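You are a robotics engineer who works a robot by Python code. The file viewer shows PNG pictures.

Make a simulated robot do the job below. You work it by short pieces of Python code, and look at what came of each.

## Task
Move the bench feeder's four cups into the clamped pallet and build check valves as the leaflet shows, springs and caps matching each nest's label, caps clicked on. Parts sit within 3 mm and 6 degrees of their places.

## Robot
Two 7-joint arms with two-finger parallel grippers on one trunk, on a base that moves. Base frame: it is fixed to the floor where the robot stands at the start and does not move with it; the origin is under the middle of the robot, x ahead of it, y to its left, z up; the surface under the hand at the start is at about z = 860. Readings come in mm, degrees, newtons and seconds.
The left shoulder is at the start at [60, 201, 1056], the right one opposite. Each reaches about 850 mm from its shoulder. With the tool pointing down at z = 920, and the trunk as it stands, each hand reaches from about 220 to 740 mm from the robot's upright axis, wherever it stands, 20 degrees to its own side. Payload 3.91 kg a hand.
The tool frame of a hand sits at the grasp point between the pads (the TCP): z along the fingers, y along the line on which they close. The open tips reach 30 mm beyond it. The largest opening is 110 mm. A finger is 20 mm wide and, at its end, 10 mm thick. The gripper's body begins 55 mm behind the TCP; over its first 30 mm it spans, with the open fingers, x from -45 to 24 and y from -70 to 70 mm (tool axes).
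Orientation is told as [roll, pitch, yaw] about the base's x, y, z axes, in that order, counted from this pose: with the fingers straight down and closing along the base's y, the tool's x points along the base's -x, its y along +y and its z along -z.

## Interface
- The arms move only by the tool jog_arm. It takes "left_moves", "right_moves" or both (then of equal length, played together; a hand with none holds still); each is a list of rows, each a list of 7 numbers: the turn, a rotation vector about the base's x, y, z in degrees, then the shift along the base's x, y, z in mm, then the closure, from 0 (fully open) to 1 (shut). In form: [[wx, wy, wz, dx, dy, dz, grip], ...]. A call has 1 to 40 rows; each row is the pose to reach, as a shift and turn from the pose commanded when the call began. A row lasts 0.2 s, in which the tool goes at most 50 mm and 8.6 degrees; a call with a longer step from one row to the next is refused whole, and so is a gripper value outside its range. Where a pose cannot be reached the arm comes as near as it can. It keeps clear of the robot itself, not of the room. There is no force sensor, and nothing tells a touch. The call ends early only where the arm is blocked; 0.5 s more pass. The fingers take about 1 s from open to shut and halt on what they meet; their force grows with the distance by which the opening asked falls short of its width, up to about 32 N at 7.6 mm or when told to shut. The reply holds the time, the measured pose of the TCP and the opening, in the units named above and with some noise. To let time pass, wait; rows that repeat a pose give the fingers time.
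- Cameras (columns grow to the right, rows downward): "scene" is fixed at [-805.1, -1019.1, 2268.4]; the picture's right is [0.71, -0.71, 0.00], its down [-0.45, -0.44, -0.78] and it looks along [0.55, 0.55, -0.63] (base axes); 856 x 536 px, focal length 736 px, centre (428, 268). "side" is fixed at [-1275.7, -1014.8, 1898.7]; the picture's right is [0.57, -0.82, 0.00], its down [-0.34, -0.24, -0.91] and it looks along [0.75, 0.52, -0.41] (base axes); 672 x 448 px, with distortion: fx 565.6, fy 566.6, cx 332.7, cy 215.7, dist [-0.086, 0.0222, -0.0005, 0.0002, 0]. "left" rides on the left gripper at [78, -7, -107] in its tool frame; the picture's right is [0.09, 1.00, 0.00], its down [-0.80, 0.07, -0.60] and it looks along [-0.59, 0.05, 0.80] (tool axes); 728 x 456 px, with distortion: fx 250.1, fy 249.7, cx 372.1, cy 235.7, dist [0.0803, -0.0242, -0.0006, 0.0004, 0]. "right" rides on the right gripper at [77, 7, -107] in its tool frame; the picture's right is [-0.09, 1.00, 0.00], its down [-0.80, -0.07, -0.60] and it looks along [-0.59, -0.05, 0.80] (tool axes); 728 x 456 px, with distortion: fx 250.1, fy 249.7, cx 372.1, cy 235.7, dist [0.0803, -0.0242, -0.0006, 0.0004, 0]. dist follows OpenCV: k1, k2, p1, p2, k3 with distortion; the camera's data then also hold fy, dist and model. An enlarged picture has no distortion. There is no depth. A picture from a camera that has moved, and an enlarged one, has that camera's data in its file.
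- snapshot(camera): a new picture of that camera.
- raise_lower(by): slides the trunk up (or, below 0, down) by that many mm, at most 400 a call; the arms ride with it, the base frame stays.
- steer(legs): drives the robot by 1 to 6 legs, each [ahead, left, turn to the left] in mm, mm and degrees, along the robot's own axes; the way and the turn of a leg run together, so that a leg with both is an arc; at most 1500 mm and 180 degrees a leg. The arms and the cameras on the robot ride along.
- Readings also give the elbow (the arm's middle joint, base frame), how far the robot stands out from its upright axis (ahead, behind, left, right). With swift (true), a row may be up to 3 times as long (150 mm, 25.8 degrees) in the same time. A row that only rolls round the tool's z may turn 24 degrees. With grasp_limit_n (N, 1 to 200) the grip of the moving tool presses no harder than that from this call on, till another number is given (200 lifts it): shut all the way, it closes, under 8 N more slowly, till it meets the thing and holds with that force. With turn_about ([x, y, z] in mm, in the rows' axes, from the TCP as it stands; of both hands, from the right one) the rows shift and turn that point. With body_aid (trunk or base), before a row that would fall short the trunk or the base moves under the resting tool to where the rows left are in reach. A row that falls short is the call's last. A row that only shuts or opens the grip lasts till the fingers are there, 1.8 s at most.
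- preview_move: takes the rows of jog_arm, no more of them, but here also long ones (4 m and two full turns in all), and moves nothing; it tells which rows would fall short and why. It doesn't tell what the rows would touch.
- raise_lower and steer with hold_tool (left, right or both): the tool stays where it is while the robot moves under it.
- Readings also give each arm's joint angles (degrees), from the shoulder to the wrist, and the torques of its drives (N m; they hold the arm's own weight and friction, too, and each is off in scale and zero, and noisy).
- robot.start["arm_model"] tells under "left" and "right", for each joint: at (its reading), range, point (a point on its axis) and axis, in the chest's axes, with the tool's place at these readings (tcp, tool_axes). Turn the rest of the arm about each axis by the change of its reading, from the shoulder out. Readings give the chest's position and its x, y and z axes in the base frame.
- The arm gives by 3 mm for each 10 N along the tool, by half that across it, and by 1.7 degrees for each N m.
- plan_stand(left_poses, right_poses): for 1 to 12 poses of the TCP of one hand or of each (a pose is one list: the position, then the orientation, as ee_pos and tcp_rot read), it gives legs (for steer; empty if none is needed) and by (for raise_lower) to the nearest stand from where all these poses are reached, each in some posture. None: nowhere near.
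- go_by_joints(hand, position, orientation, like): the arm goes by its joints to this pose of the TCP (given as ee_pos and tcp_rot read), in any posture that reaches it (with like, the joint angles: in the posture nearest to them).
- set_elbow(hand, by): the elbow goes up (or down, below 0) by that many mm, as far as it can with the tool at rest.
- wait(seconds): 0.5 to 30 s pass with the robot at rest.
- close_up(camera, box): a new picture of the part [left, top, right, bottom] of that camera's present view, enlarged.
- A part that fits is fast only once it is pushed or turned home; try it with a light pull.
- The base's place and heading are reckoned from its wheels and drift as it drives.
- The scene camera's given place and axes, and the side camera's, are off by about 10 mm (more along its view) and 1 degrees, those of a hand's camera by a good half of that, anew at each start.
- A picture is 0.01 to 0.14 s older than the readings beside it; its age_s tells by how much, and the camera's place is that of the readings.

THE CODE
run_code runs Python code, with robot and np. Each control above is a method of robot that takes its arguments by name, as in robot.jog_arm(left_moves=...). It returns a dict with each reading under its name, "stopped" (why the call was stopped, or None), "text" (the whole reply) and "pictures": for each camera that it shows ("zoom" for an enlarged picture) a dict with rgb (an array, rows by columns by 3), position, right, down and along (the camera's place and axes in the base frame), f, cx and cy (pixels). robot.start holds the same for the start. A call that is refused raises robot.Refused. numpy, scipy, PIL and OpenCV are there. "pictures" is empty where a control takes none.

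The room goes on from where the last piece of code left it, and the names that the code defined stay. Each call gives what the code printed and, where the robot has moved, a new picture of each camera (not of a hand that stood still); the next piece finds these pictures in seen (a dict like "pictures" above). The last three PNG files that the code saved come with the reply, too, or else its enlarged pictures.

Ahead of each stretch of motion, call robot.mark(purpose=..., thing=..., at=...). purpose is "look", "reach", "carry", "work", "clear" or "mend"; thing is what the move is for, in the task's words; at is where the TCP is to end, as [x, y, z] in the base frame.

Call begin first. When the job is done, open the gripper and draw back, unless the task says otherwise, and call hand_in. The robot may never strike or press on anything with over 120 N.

Request:
begin()

```text
The code runs in /workdir/runs/start0.
clock: 0.0
left_ee_pos: [283.1, 417.7, 1191.3]
left_tcp_rot: [-0.1, 0.1, 0.0]
left_opening: 110.2
left_joint angles: [19.7, -11.7, -0.9, 89.9, -19.0, 94.2, -23.3]
left_joint torques: [-0.31, -4.99, 2.33, -5.97, 0.06, 0.05, 0.0]
left_elbow: [-2.0, 292.1, 1373.6]
right_ee_pos: [309.2, 12.4, 1157.2]
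right_tcp_rot: [0.0, 0.1, 0.0]
right_opening: 110.0
right_joint angles: [-42.2, 17.5, 11.2, 92.7, -15.2, 86.7, 56.4]
right_joint torques: [-2.16, -8.26, 1.14, -6.27, 0.03, -0.05, -0.08]
right_elbow: [135.3, -246.9, 1383.0]
trunk travel left (down, up): [-500.0, 90.0]
robot x, y, heading: [1.0, -2.6, -0.2]
stands out: [360.0, 287.0, 487.0, 317.0]
chest position: [0.4, -0.0, 1056.0]
chest axes: [[1.0, 0.0, -0.0009], [0.0, 1.0, -0.0008], [0.0009, 0.0008, 1.0]]
at 0 s; pictures: scene, right, left, side
```

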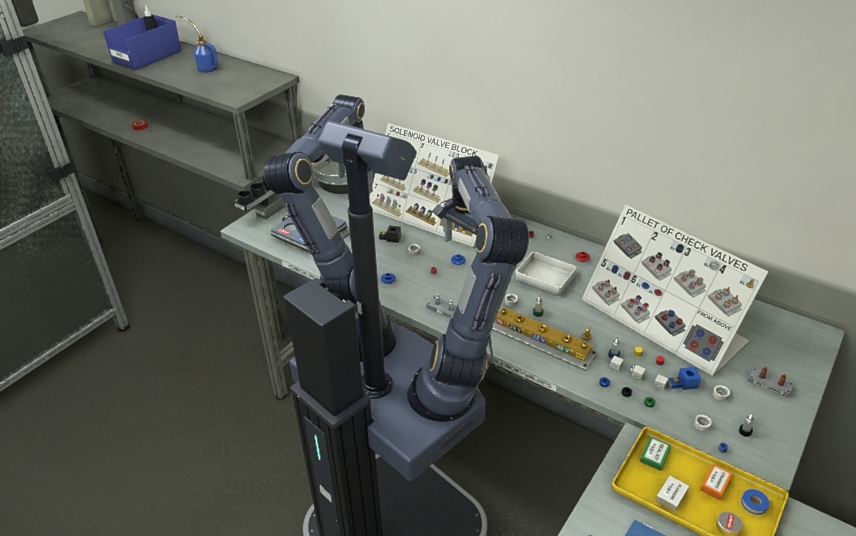

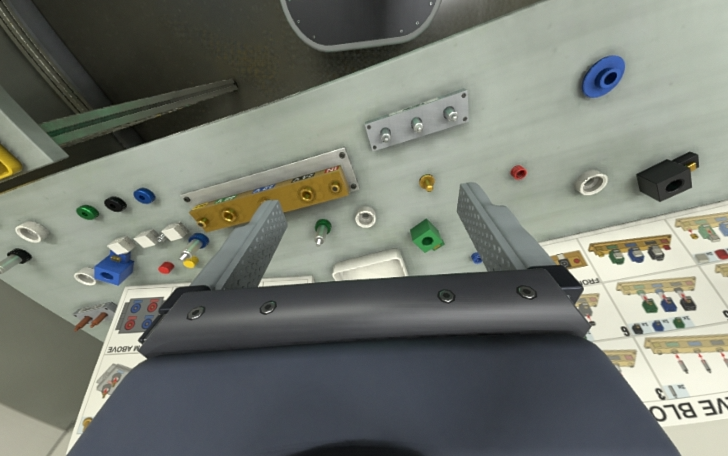

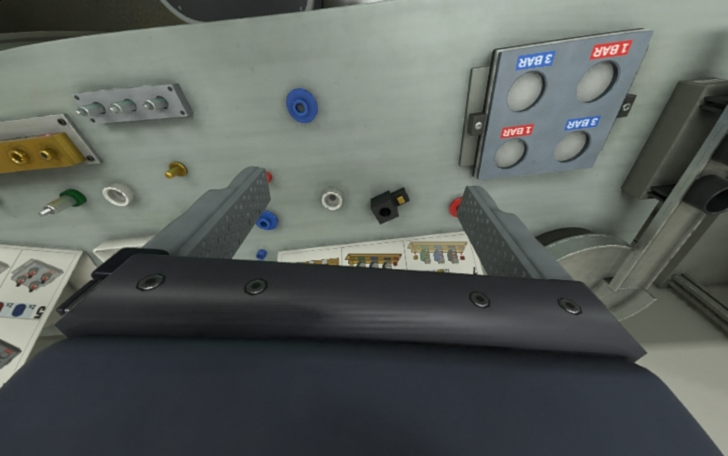

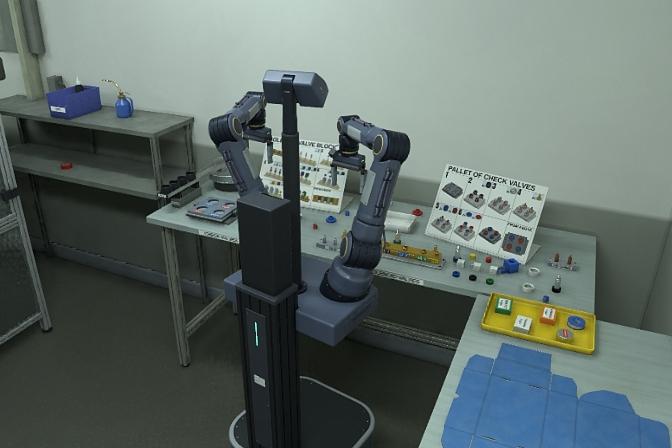

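```python
from PIL import Image
import cv2
def save(p,name):
    Image.fromarray(np.asarray(p['rgb']).astype(np.uint8)).save(name)
def cu(cam,box,name):
    r=robot.close_up(camera=cam,box=box)
    p=r['pictures']['zoom']
    save(p,name)
    return p
print(robot.start.keys())
print(robot.start['arm_model'])
p=cu('scene',[575,195,785,385],'a.png')
print({k:(v if k!='rgb' else v.shape) for k,v in p.items()})
p=cu('scene',[590,200,690,300],'b.png')
p=cu('scene',[670,230,780,330],'c.png')
```

```text
dict_keys(['stopped', 'text', 'clock', 'left_ee_pos', 'left_tcp_rot', 'left_opening', 'left_joint angles', 'left_joint torques', 'left_elbow', 'right_ee_pos', 'right_tcp_rot', 'right_opening', 'right_joint angles', 'right_joint torques', 'right_elbow', 'trunk travel left (down, up)', 'robot x, y, heading', 'stands out', 'chest position', 'chest axes', 'pictures', 'arm_model'])
{'left': {'at': [19.67, -11.71, -0.92, 89.94, -18.96, 94.22, -23.26], 'range': [[-129.0, 129.0], [-84.0, 118.0], [-147.0, 147.0], [2.0, 152.0], [-164.0, 164.0], [-115.0, 115.0], [-172.0, 172.0]], 'point': [[59.2, 145.5, -150.8], [59.1, 200.6, 0.4], [39.6, 228.1, 96.1], [-5.8, 292.1, 319.3], [85.7, 331.4, 326.7], [280.1, 415.0, 342.5], [280.1, 415.0, 272.5]], 'axis': [[-0.0008, 0.3422, 0.9396], [-0.3364, 0.8848, -0.3225], [0.192, -0.2708, -0.9433], [-0.3512, 0.8786, -0.3237], [-0.9162, -0.3937, -0.0746], [-0.3949, 0.9187, 0.0003], [-0.0008, -0.0007, 1.0]], 'slides': [False, False, False, False, False, False, False], 'tcp': [280.2, 415.1, 137.5], 'tool_axes': [[-1.0, 0.0, -0.0008], [0.0, 1.0, 0.0007], [0.0008, 0.0007, -1.0]]}, 'right': {'at': [-42.19, 17.48, 11.19, 92.71, -15.16, 86.69, 56.43], 'range': [[-129.0, 129.0], [-84.0, 118.0], [-147.0, 147.0], [2.0, 152.0], [-164.0, 164.0], [-115.0, 115.0], [-172.0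, 172.0]], 'point': [[59.2, -146.9, -151.0], [59.1, -202.2, 0.1], [81.6, -216.2, 98.0], [134.0, -249.0, 326.4], [189.1, -165.9, 320.7], [306.2, 10.7, 308.8], [306.2, 10.7, 238.8]], 'axis': [[0.0008, 0.3436, -0.9391], [-0.6718, 0.6958, 0.254], [0.2217, -0.1383, 0.9653], [-0.7963, 0.5457, 0.2611], [0.5518, 0.8321, -0.0565], [-0.8334, 0.5526, 0.0001], [0.0006, 0.0011, -1.0]], 'slides': [False, False, False, False, False, False, False], 'tcp': [306.3, 10.9, 103.7], 'tool_axes': [[-1.0, -0.0003, -0.0006], [-0.0003, 1.0, 0.0011], [0.0006, 0.0011, -1.0]]}}
{'position': array([ -805.1, -1019.1,  2268.4]), 'right': array([ 0.7052, -0.709 ,  0.    ]), 'down': array([-0.4453, -0.4428, -0.7782]), 'along': array([ 0.5518,  0.5488, -0.628 ]), 'f': 2077.2, 'cx': -282.9, 'cy': 205.9, 'age_s': 0.02, 'rgb': (536, 856, 3)}
at 0 s; pictures: a.png, b.png, c.png
```

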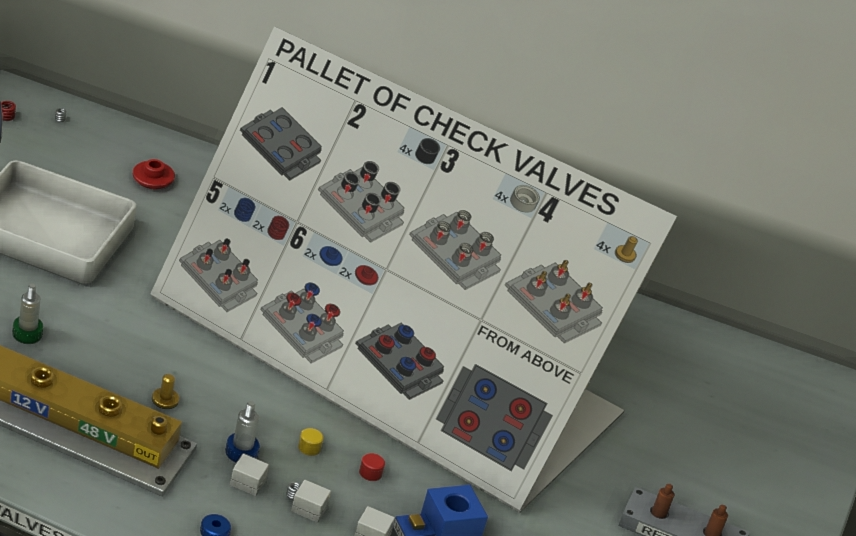

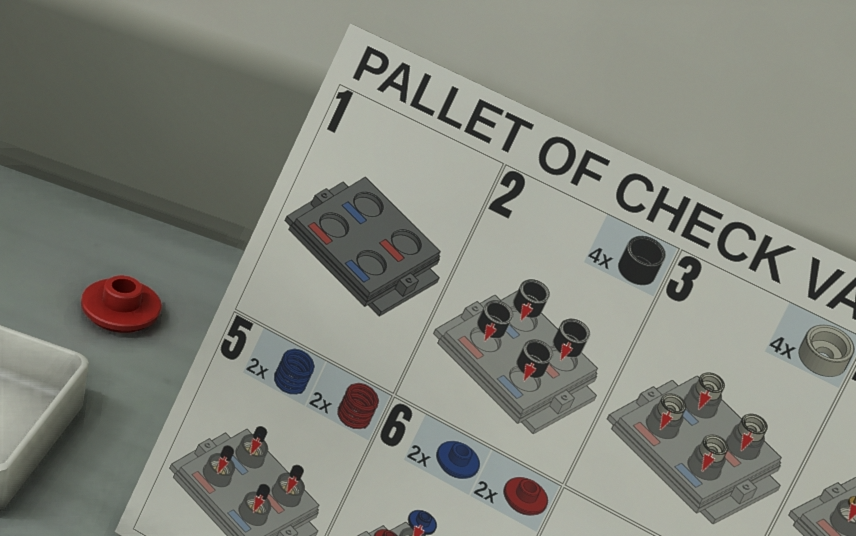

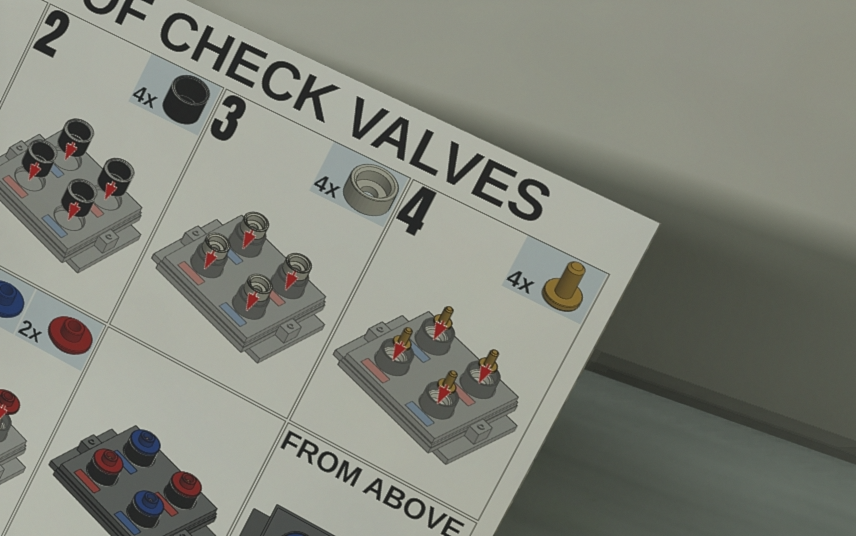

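```python
p=cu('scene',[585,250,685,330],'a.png')
p=cu('scene',[640,290,740,380],'b.png')
p=cu('scene',[215,150,375,290],'c.png')
```

```text
at 0 s; pictures: a.png, b.png, c.png
```

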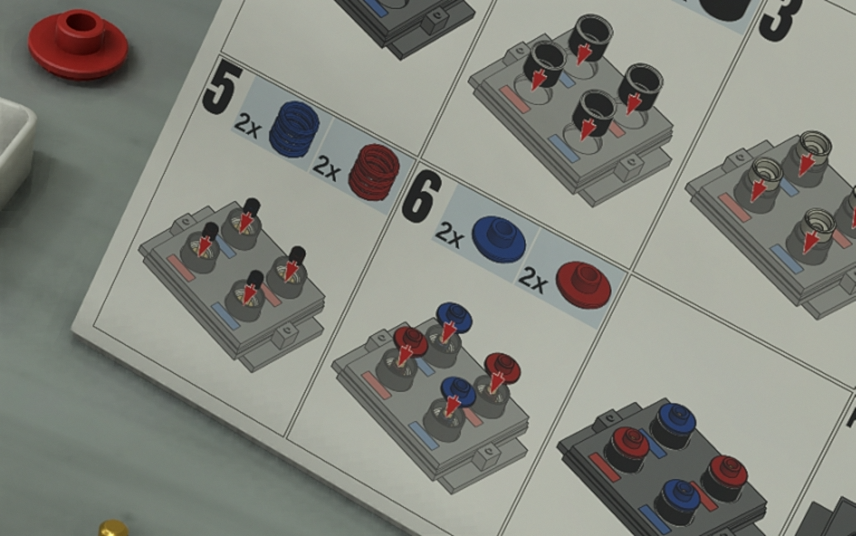

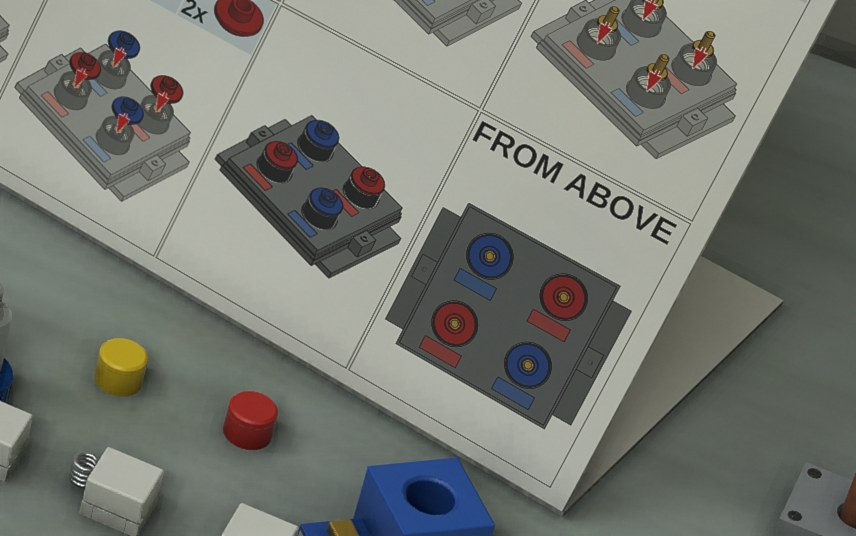

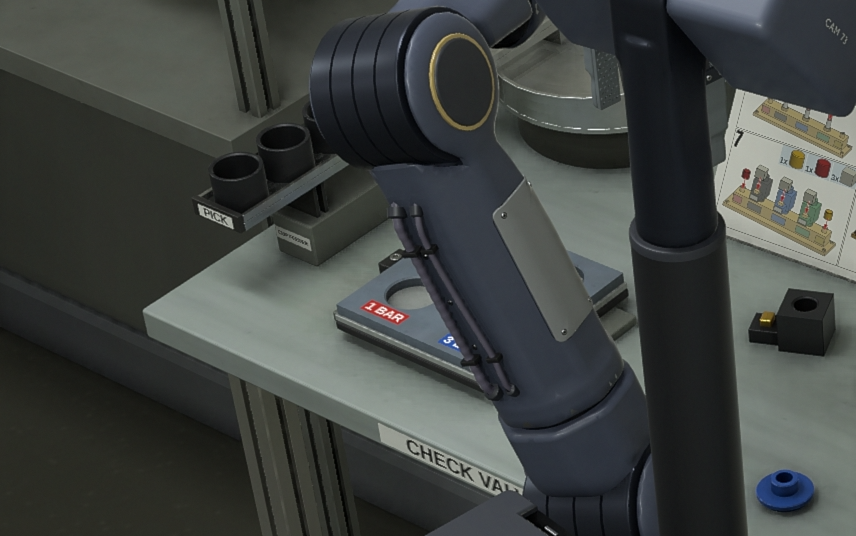

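```python
p=cu('scene',[360,195,500,325],'a.png')
p=cu('scene',[480,215,620,375],'b.png')
p=cu('scene',[580,320,810,470],'c.png')
```

```text
at 0 s; pictures: a.png, b.png, c.png
```

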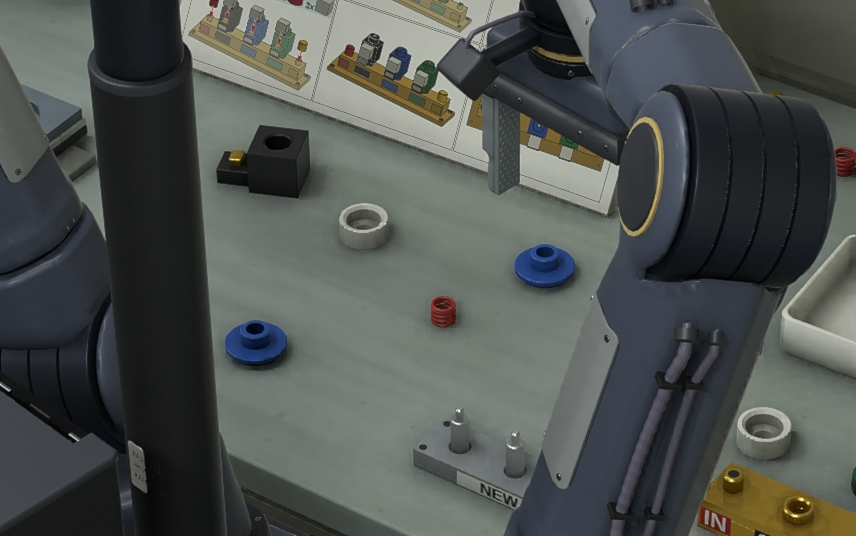

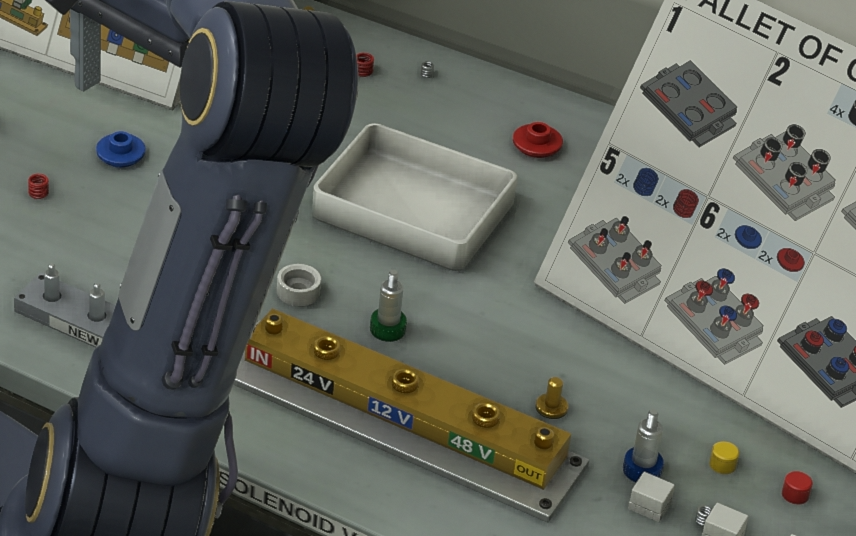

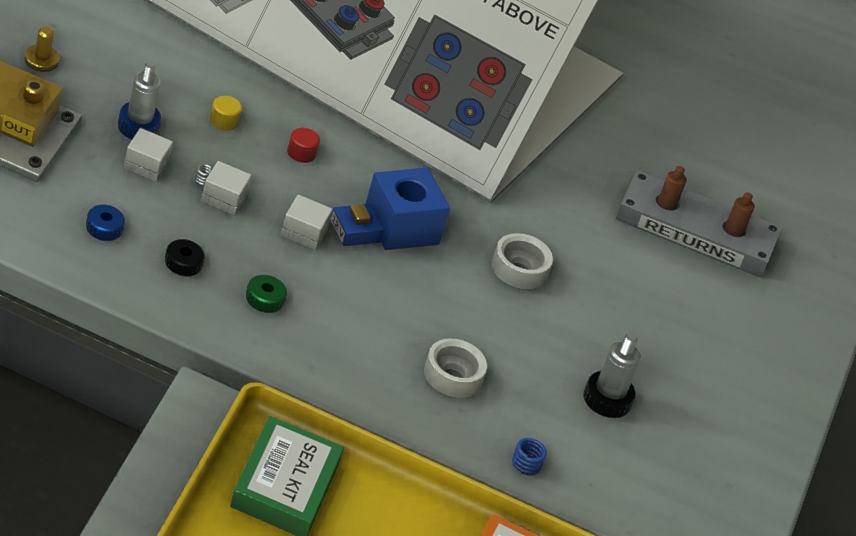

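```python
p=cu('side',[140,150,260,240],'a.png')
p=cu('side',[280,180,440,280],'b.png')
p=cu('side',[430,230,600,320],'c.png')
```

```text
at 0 s; pictures: a.png, b.png, c.png
```

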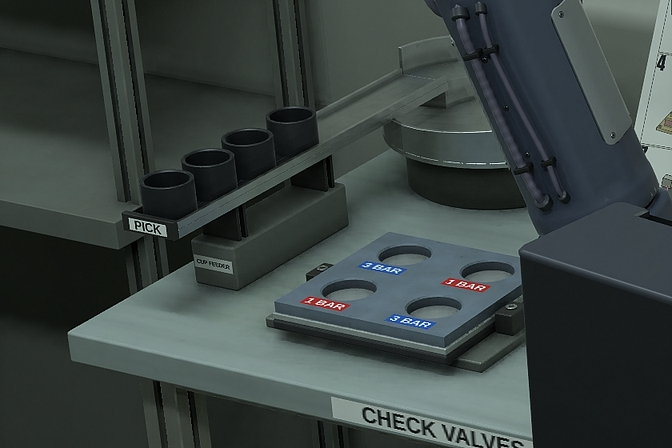

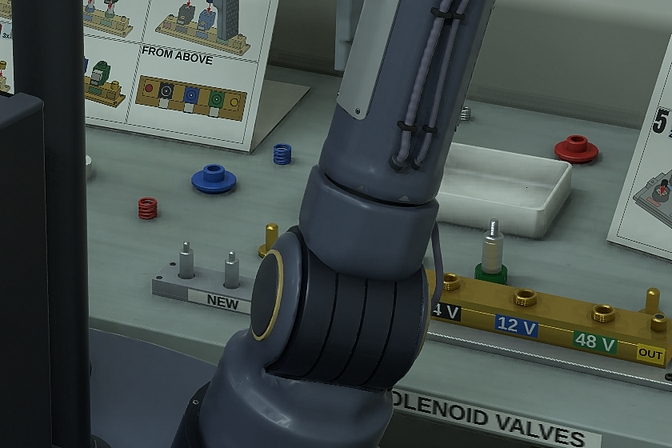

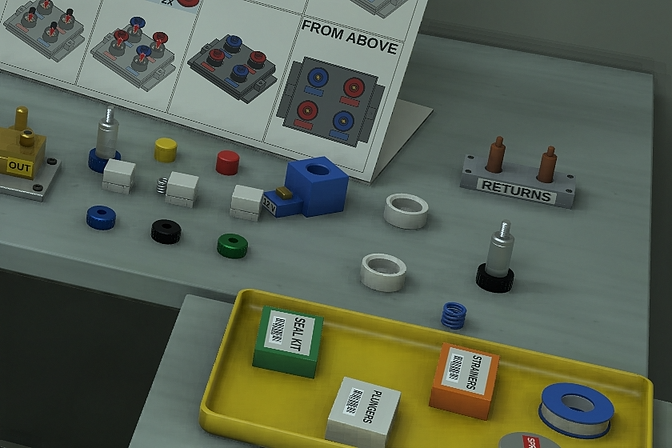

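```python
p=cu('left',[440,10,728,250],'a.png')
p=cu('left',[220,70,500,280],'b.png')
p=cu('left',[0,70,280,280],'c.png')
```

```text
at 0 s; pictures: a.png, b.png, c.png
```

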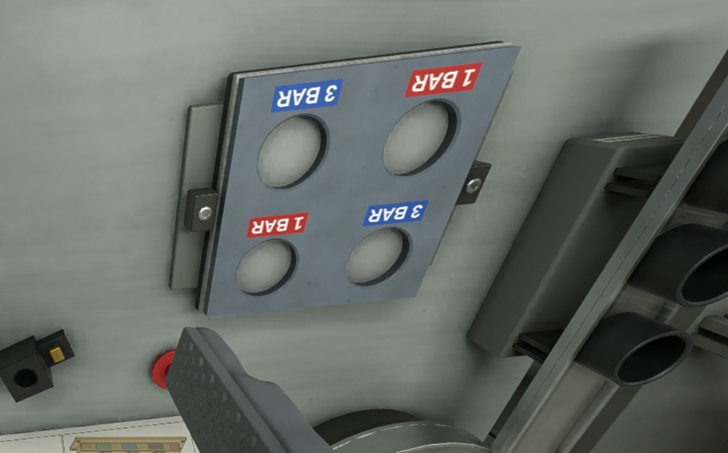

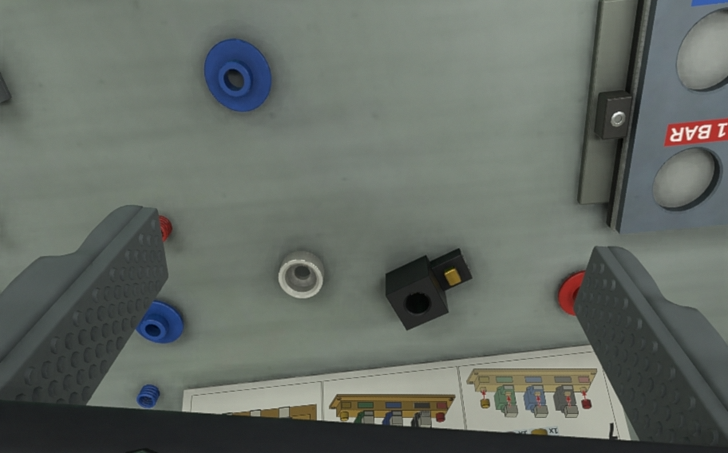

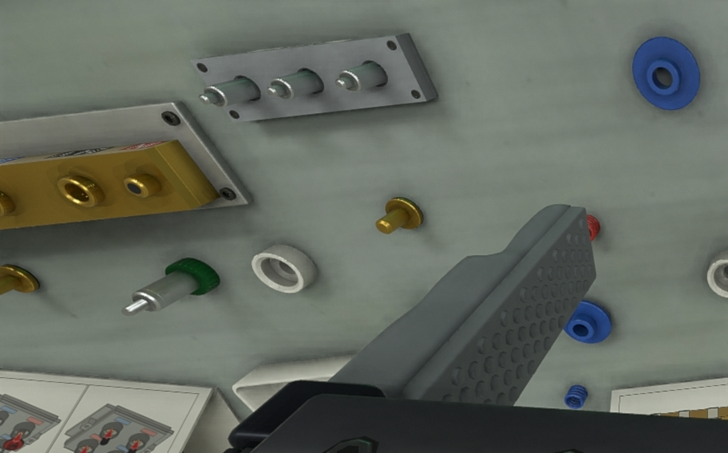

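```python
p=cu('right',[400,40,728,280],'a.png')
p=cu('right',[200,110,500,300],'b.png')
p=cu('right',[0,160,240,340],'c.png')
```

```text
at 0 s; pictures: a.png, b.png, c.png
```

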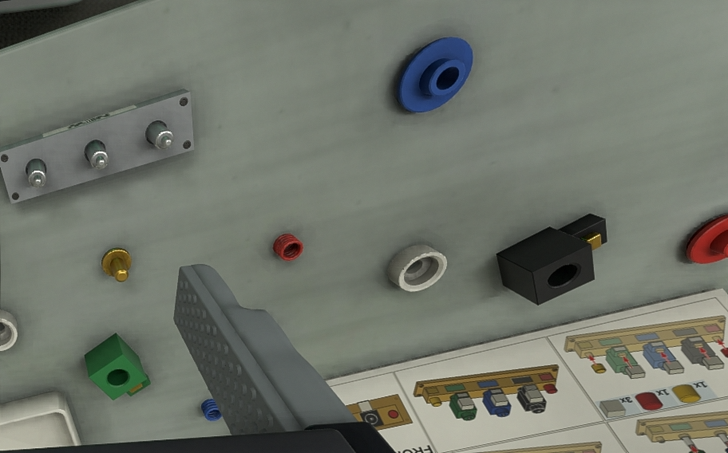

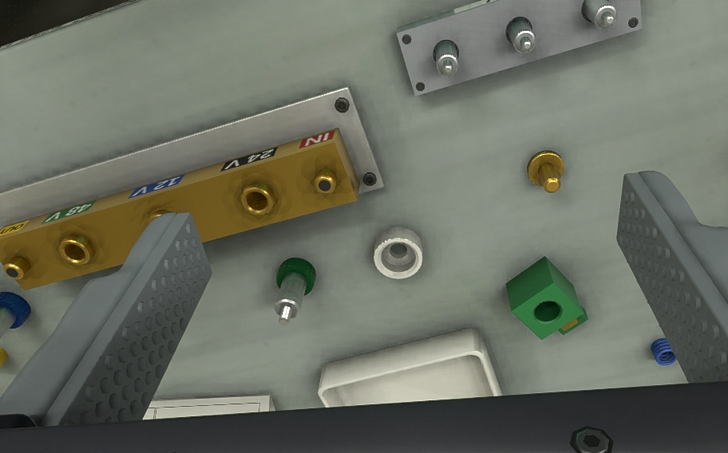

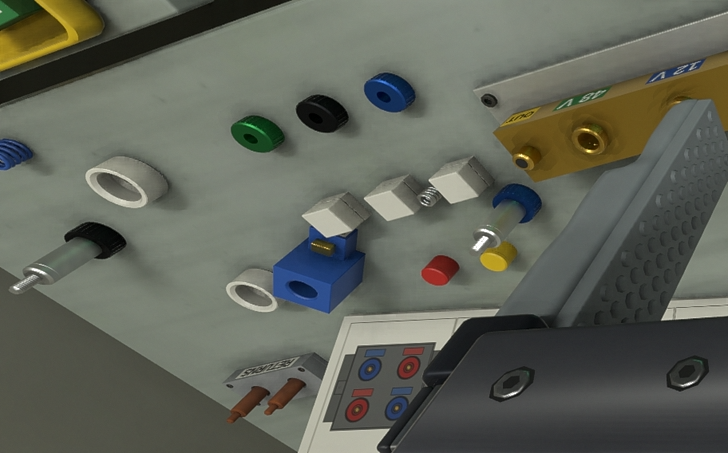

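```python
S0=robot.start['pictures']
for k,p in S0.items(): print(k,{a:(b if a!='rgb' else b.shape) for a,b in p.items()})
def ray(p,u,v):
    f=p['f']; fy=p.get('fy',f)
    if p.get('dist') is not None:
        K=np.array([[f,0,p['cx']],[0,fy,p['cy']],[0,0,1.]])
        x,y=cv2.undistortPointsIter(np.array([[[u,v]]],float),K,np.array(p['dist'],float),None,None,(3,100,1e-9))[0,0]
    else:
        x=(u-p['cx'])/f; y=(v-p['cy'])/fy
    d=x*np.array(p['right'])+y*np.array(p['down'])+np.array(p['along'])
    return np.array(p['position'],float), d/np.linalg.norm(d)
def onz(p,u,v,z):
    o,d=ray(p,u,v); return o+d*(z-o[2])/d[2]
def proj(p,X):
    X=np.atleast_2d(np.array(X,float))-np.array(p['position'])
    R=np.array([p['right'],p['down'],p['along']],float)
    c=X@R.T
    x=c[:,0]/c[:,2]; y=c[:,1]/c[:,2]
    if p.get('dist') is not None:
        k1,k2,p1,p2,k3=p['dist']; r2=x*x+y*y; s=1+k1*r2+k2*r2*r2+k3*r2**3
        x,y=x*s+2*p1*x*y+p2*(r2+2*x*x), y*s+p1*(r2+2*y*y)+2*p2*x*y
    return np.c_[p['f']*x+p['cx'],p.get('fy',p['f'])*y+p['cy']].squeeze()
def tri(*rays):
    A=np.zeros((3,3));b=np.zeros(3)
    for o,d in rays:
        M=np.eye(3)-np.outer(d,d);A+=M;b+=M@o
    X=np.linalg.solve(A,b)
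    return X,[float(np.linalg.norm(np.cross(X-o,d))) for o,d in rays]
np.set_printoptions(precision=1,suppress=True)
sc=S0['scene']
for n,(u,v) in dict(seatA=(414,248),seatB=(512,298),seatC=(721,392),seatD=(703,422),pop2=(588,336),rs1=(434,271),rs2=(532,234),bs=(723,447),bc1=(388,278),bc2=(458,259),rc=(583,257),silver=(549,236),hid=(503,218),
   cup1=(244,196),tabFL=(221,232),tabBR=(845,328),tabFR=(795,478)).items():
    print(n,onz(sc,u,v,868))
L=S0['left'];Rr=S0['right']
for n,a,b in [('bc1',(302,105),(607,77)),('seatA',(331,200),(593,184)),('pop1',(176,169),(428,181)),('seatB',(116,195),(365,217))]:
    print(n,tri(ray(L,*a),ray(Rr,*b)))
p=cu('scene',[470,190,570,260],'a.png')
p=cu('side',[330,180,430,240],'b.png')
p=cu('scene',[700,300,856,480],'c.png')
```

```text
scene {'position': array([ -805.1, -1019.1,  2268.4]), 'right': array([ 0.7052, -0.709 ,  0.    ]), 'down': array([-0.4453, -0.4428, -0.7782]), 'along': array([ 0.5518,  0.5488, -0.628 ]), 'f': 736.3, 'cx': 428.0, 'cy': 268.0, 'age_s': 0.02, 'rgb': (536, 856, 3)}
right {'position': array([ 232.2,   20.3, 1266.5]), 'right': array([8.700e-02, 9.962e-01, 1.000e-04]), 'down': array([ 0.8019, -0.07  ,  0.5935]), 'along': array([ 0.5912, -0.0515, -0.8048]), 'f': 250.1, 'cx': 372.1, 'cy': 235.7, 'fy': 249.7, 'dist': array([ 0.0803, -0.0242, -0.0006,  0.0004,  0.    ]), 'model': 'radial', 'age_s': 0.027, 'rgb': (456, 728, 3)}
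left {'position': array([ 205.9,  410.9, 1298.8]), 'right': array([-8.680e-02,  9.962e-01, -9.000e-04]), 'down': array([0.8018, 0.0704, 0.5934]), 'along': array([ 0.5913,  0.0508, -0.8049]), 'f': 250.1, 'cx': 372.1, 'cy': 235.7, 'fy': 249.7, 'dist': array([ 0.0803, -0.0242, -0.0006,  0.0004,  0.    ]), 'model': 'radial', 'age_s': 0.028, 'rgb': (456, 728, 3)}
side {'position': array([-1275.7, -1014.8,  1898.7]), 'right': array([ 0.5717, -0.8205,  0.    ]), 'down': array([-0.3376, -0.2352, -0.9114]), 'along': array([ 0.7478,  0.521 , -0.4115]), 'f': 565.6, 'cx': 332.7, 'cy': 215.7, 'fy': 566.6, 'dist': array([-0.086 ,  0.0222, -0.0005,  0.0002,  0.    ]), 'model': 'radial', 'age_s': 0.019, 'rgb': (448, 672, 3)}
seatA [465.2 306.2 868. ]
seatB [498.5 -64.1 868. ]
seatC [ 592.3 -664.7  868. ]
seatD [ 473.6 -680.2  868. ]
pop2 [ 523.4 -311.1  868. ]
rs1 [427.9 181.7 868. ]
rs2 [784.3  90.5 868. ]
bs [ 439.2 -749.9  868. ]
bc1 [307.7 255.7 868. ]
bc2 [521.7 170.4 868. ]
rc [801.  -96.3 868. ]
silver [814.2  45.1 868. ]
hid [787.  214.5 868. ]
cup1 [258.4 932.9 868. ]
tabFL [ 85.8 808.2 868. ]
tabBR [1048.  -793.9  868. ]
tabFR [ 473.9 -905.2  868. ]
bc1 (array([290. , 312.5, 876.5]), [5.5740783012433495, 5.57407830124346])
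seatA (array([439.7, 353.4, 882.1]), [3.1685714908184597, 3.1685714908185187])
pop1 (array([407.6,  96.1, 881.2]), [4.196103606412102, 4.196103606412388])
seatB (array([460.9, -12.4, 892.3]), [3.6648363846149223, 3.664836384614679])
at 0 s; pictures: a.png, b.png, c.png
```

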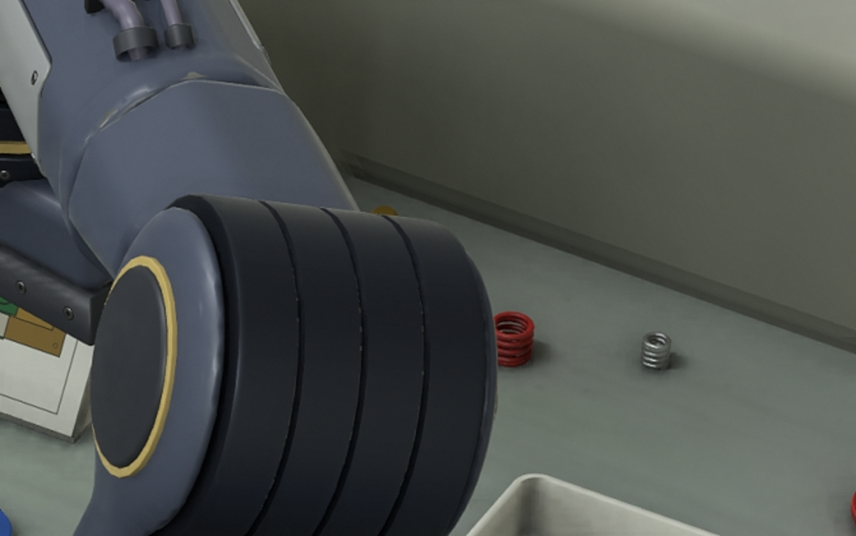

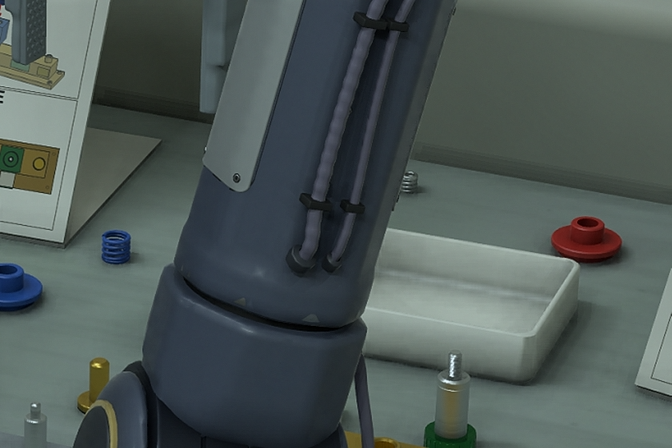

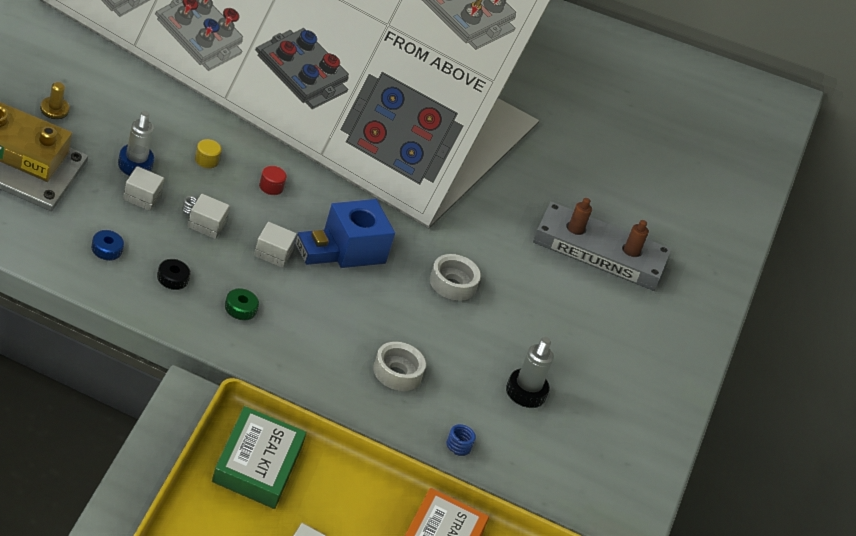

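```python
np.set_printoptions(precision=4,suppress=True)
for i in range(4):
    r=robot.snapshot(camera='left')
    p=r['pictures']['left']
    print(p['position'],p['along'],p['right'])
print(r.keys()); print(r['text'])
print([m for m in dir(robot) if not m.startswith('_')])
np.set_printoptions(precision=1,suppress=True)
for n,(u,v) in dict(e1=(221,232),e2=(625,423),t2=(560,536),t3=(856,515)).items(): print(n,onz(sc,u,v,860))
```

```text
[ 205.9  410.9 1298.8] [ 0.5913  0.0508 -0.8049] [-0.0868  0.9962 -0.0009]
[ 205.9  410.9 1298.8] [ 0.5913  0.0508 -0.8049] [-0.0868  0.9962 -0.0009]
[ 205.9  410.9 1298.8] [ 0.5913  0.0508 -0.8049] [-0.0868  0.9962 -0.0009]
[ 205.9  410.9 1298.8] [ 0.5913  0.0508 -0.8049] [-0.0868  0.9962 -0.0009]
dict_keys(['stopped', 'text', 'taken', 'pictures'])
taken
['Refused', 'start']
e1 [ 90.9 818.6 860. ]
e2 [ 345.2 -546.2  860. ]
t2 [  -7.4 -616.4  860. ]
t3 [  481.8 -1037.9   860. ]
at 0 s; pictures: none, as the robot has not moved
```

```python
src=r'''
import numpy as np, cv2
from PIL import Image, ImageDraw
from scipy.spatial.transform import Rotation as Rot
from scipy.optimize import least_squares
from scipy.ndimage import map_coordinates, gaussian_filter
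SIZE=dict(scene=(856,536),side=(672,448),left=(728,456),right=(728,456))
def Rof(p): 
    R=np.array([p['right'],p['down'],p['along']],float).T
    U,_,V=np.linalg.svd(R); return U@V
def corr(p,cam,cal=None):
    c=(cal or CAL)[cam]; R=Rof(p); q=dict(p)
    q['nom']=(np.array(p['position'],float),R); q['cam']=cam
    q['position']=np.array(p['position'],float)+R@c[3:]
    R2=R@Rot.from_rotvec(np.radians(c[:3])).as_matrix()
    q['right'],q['down'],q['along']=R2.T
    return q
def snap(cam):
    return corr(robot.snapshot(camera=cam)['pictures'][cam],cam)
def zoom_at(cam,X,half,full=None,maxzoom=6.0):
    full=full or snap(cam)
    X=np.array(X,float)
    pts=np.array([X+[a*half,b*half,c*half*0.3] for a in(-1,1) for b in(-1,1) for c in (-1,1)])
    uv=proj(full,pts); W,H=SIZE[cam]
    lo=uv.min(0);hi=uv.max(0);c=(lo+hi)/2
    w=max(hi[0]-lo[0],(hi[1]-lo[1])*W/H,W/maxzoom); w=min(w,W); h=w*H/W
    l=np.clip(c[0]-w/2,0,W-w);t=np.clip(c[1]-h/2,0,H-h)
    box=[int(round(l)),int(round(t)),int(round(l+w)),int(round(t+h))]
    return corr(robot.close_up(camera=cam,box=box)['pictures']['zoom'],cam)
def ortho(p,X,half,n=400):
    # picture: up = +x, left = +y
    s=(np.arange(n)+0.5)/n*2*half-half
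    gx=X[0]-s[:,None]+0*s[None,:]; gy=X[1]-s[None,:]+0*s[:,None]
    uv=proj(p,np.c_[gx.ravel(),gy.ravel(),np.full(n*n,X[2])]).reshape(n,n,2).astype(np.float32)
    return cv2.remap(np.asarray(p['rgb']).astype(np.uint8),uv[...,0]+PIXOFF,uv[...,1]+PIXOFF,cv2.INTER_CUBIC)
def o2px(X,half,n,P):
    P=np.atleast_2d(P)
    return np.c_[(X[1]-P[:,1]+half)/(2*half)*n-0.5,(X[0]-P[:,0]+half)/(2*half)*n-0.5]
def ticks(im,X,half,step=10):
    im=im.copy();n=im.shape[0]
    for k in np.arange(np.ceil((X[1]-half)/step),np.floor((X[1]+half)/step)+1):
        u=int(round(o2px(X,half,n,[X[0],k*step])[0,0])); cv2.line(im,(u,0),(u,6),(255,255,0),1)
        if k%2==0: cv2.putText(im,'%d'%(k*step),(u-12,17),0,0.35,(255,255,0),1)
    for k in np.arange(np.ceil((X[0]-half)/step),np.floor((X[0]+half)/step)+1):
        v=int(round(o2px(X,half,n,[k*step,X[1]])[0,1])); cv2.line(im,(0,v),(6,v),(0,255,255),1)
        if k%2==0: cv2.putText(im,'%d'%(k*step),(8,v+4),0,0.35,(0,255,255),1)
    return im
def sheet(ims,name,cols=3,labels=None):
    h=max(i.shape[0] for i in ims);w=max(i.shape[1] for i in ims);rows=(len(ims)+cols-1)//cols
    S=np.zeros((rows*h,min(cols,len(ims))*w,3),np.uint8)
    for k,i in enumerate(ims):
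        i=np.ascontiguousarray(i).copy()
        if labels: cv2.putText(i,labels[k],(5,i.shape[0]-8),0,0.5,(255,255,255),1)
        S[k//cols*h:k//cols*h+i.shape[0],k%cols*w:k%cols*w+i.shape[1]]=i
    Image.fromarray(S).save(name)
'''
PIXOFF=0.0
CAL={k:np.zeros(6) for k in ['scene','side','left','right']}
exec(src)
FULL={c:snap(c) for c in CAL}
ims=[];lab=[]
for cam,X in [('left',(290,312,876)),('right',(290,312,876)),('scene',(300,250,876)),('left',(440,353,878)),('right',(440,353,878)),('scene',(458,300,878))]:
    z=zoom_at(cam,X,40,FULL[cam]); ims.append(ticks(ortho(z,X,40),X,40)); lab.append(cam)
    print(cam,z['f'],z['cx'],z['cy'],z.get('fy'),z.get('dist'),z['along'],FULL[cam]['along'])
sheet(ims,'a.png',3,lab)
```

```text
left 1539.9 804.9 997.2 None None [ 0.6  0.1 -0.8] [ 0.6  0.1 -0.8]
right 1375.5 -880.9 1084.8 None None [ 0.6 -0.1 -0.8] [ 0.6 -0.1 -0.8]
scene 4407.6 670.4 205.1 None None [ 0.6  0.5 -0.6] [ 0.6  0.5 -0.6]
left 1500.4 612.6 439.3 None None [ 0.6  0.1 -0.8] [ 0.6  0.1 -0.8]
right 1533.2 -934.2 554.8 None None [ 0.6 -0.1 -0.8] [ 0.6 -0.1 -0.8]
scene 4407.6 514.8 390.7 None None [ 0.6  0.5 -0.6] [ 0.6  0.5 -0.6]
at 0 s; pictures: a.png
```

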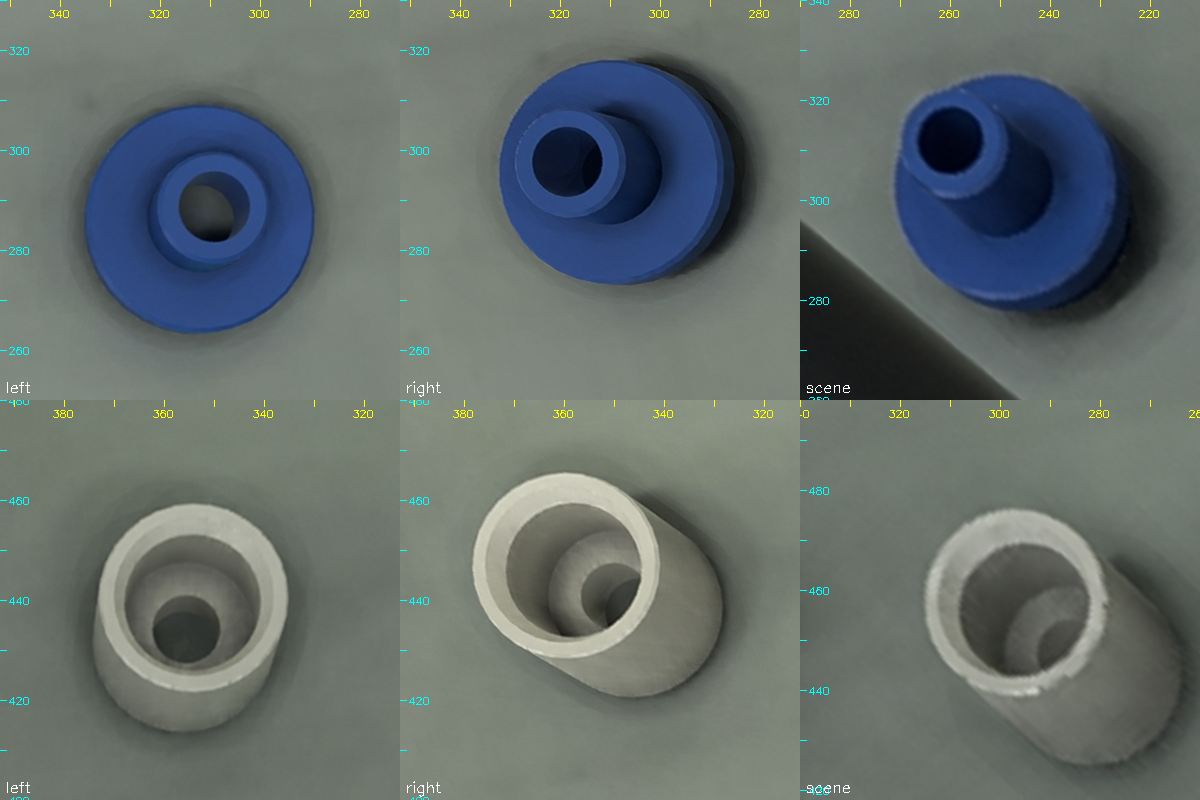

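```python
PIXOFF=-0.5
pk=dict(
scene=dict(bc1=(388,276),seatA=(414,246),seatB=(512,297),seatC=(721,390),seatD=(703,420),rs1=(434,269),bc2=(458,256),rc=(583,255),gn=(649,400),kn=(627,391),bn=(604,381),yp=(638,349),rp=(660,359),kc=(394,229),bco=(689,373),cup1=(244,193),cup2=(256,186)),
side=dict(seatC=(533,270),seatD=(528,285),rc=(417,210),bc2=(330,217),rs1=(315,228),gn=(490,280),kn=(473,277),bn=(456,273),yp=(472,258),rp=(489,261),bco=(511,262),cup1=(164,187),cup2=(172,183)),
left=dict(bc1=(302,105),seatA=(331,200),seatB=(116,195),kc=(385,211),bc2=(265,222)),
right=dict(bc1=(607,77),seatA=(593,184),seatB=(365,217),rs1=(519,173),kc=(674,186),gn=(86,212),kn=(114,204),bn=(143,195),seatD=(27,233),seatC=(83,278),rp=(164,268),bco=(104,274)))
names=sorted({n for c in pk for n in pk[c]})
cams=['scene','side','left','right']
X0={n:tri(*[ray(S0[c],*pk[c][n]) for c in cams if n in pk[c]])[0] for n in names}
def res(v):
    cal={c:v[6*i:6*i+6] for i,c in enumerate(cams)}
    P=dict(zip(names,v[24:].reshape(-1,3)));r=[]
    for c in cams:
        p=corr(S0[c],c,cal)
        for n,uv in pk[c].items(): r+=list(proj(p,P[n])-uv)
        s=1 if c in('scene','side') else 0.55
        r+=list(cal[c][:3]/s)+list(cal[c][3:]/(10*s))
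    for n in ['seatB','seatC','seatD']: r.append((P[n][2]-P['seatA'][2])/1)
    r.append((P['seatA'][2]-877)/5)
    return np.array(r)
o=least_squares(res,np.r_[np.zeros(24),np.array([X0[n] for n in names]).ravel()],loss='soft_l1')
for i,c in enumerate(cams): CAL[c]=o.x[6*i:6*i+6]; print(c,np.round(CAL[c],2).tolist())
P0=dict(zip(names,o.x[24:].reshape(-1,3)))
for n in names: print(n,P0[n])
print(np.abs(o.fun).max())
FULL={c:snap(c) for c in CAL}
ims=[];lab=[]
for cam,X in [('side',(300,860,960)),('scene',(300,860,960)),('left',(380,860,960)),('side',(270,680,890)),('scene',(270,680,890)),('left',(270,680,890))]:
    z=zoom_at(cam,X,130,FULL[cam]); ims.append(ticks(ortho(z,X,130,500),X,130,20)); lab.append(cam)
sheet(ims,'a.png',3,lab)
```

```text
scene [0.35, -1.37, -0.01, 0.63, -1.17, -1.48]
side [-0.65, 0.25, -0.43, -2.24, 1.59, 2.29]
left [-0.16, 0.28, -0.14, 1.41, 1.69, 5.11]
right [0.19, -0.15, -0.07, -2.82, -1.42, -4.58]
bc1 [291.1 315.3 870.7]
bc2 [504.1 228.3 878.1]
bco [ 547.9 -539.5  896.9]
bn [ 401.2 -391.3  868.3]
cup1 [158.5 861.7 980.1]
cup2 [210.1 869.9 980. ]
gn [ 425.9 -507.8  868.6]
kc [446.2 459.  895.9]
kn [ 414.6 -451.3  867. ]
rc [764. -51. 891.]
rp [ 565.9 -451.4  869.4]
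rs1 [417.8 245.9 861.2]
seatA [442.2 357.4 877.2]
seatB [471.2 -18.  877.2]
seatC [ 571.9 -618.2  877.2]
seatD [ 455.5 -634.9  877. ]
yp [ 579.1 -379.7  847.1]
1.6227890607424342
at 0 s; pictures: a.png
```

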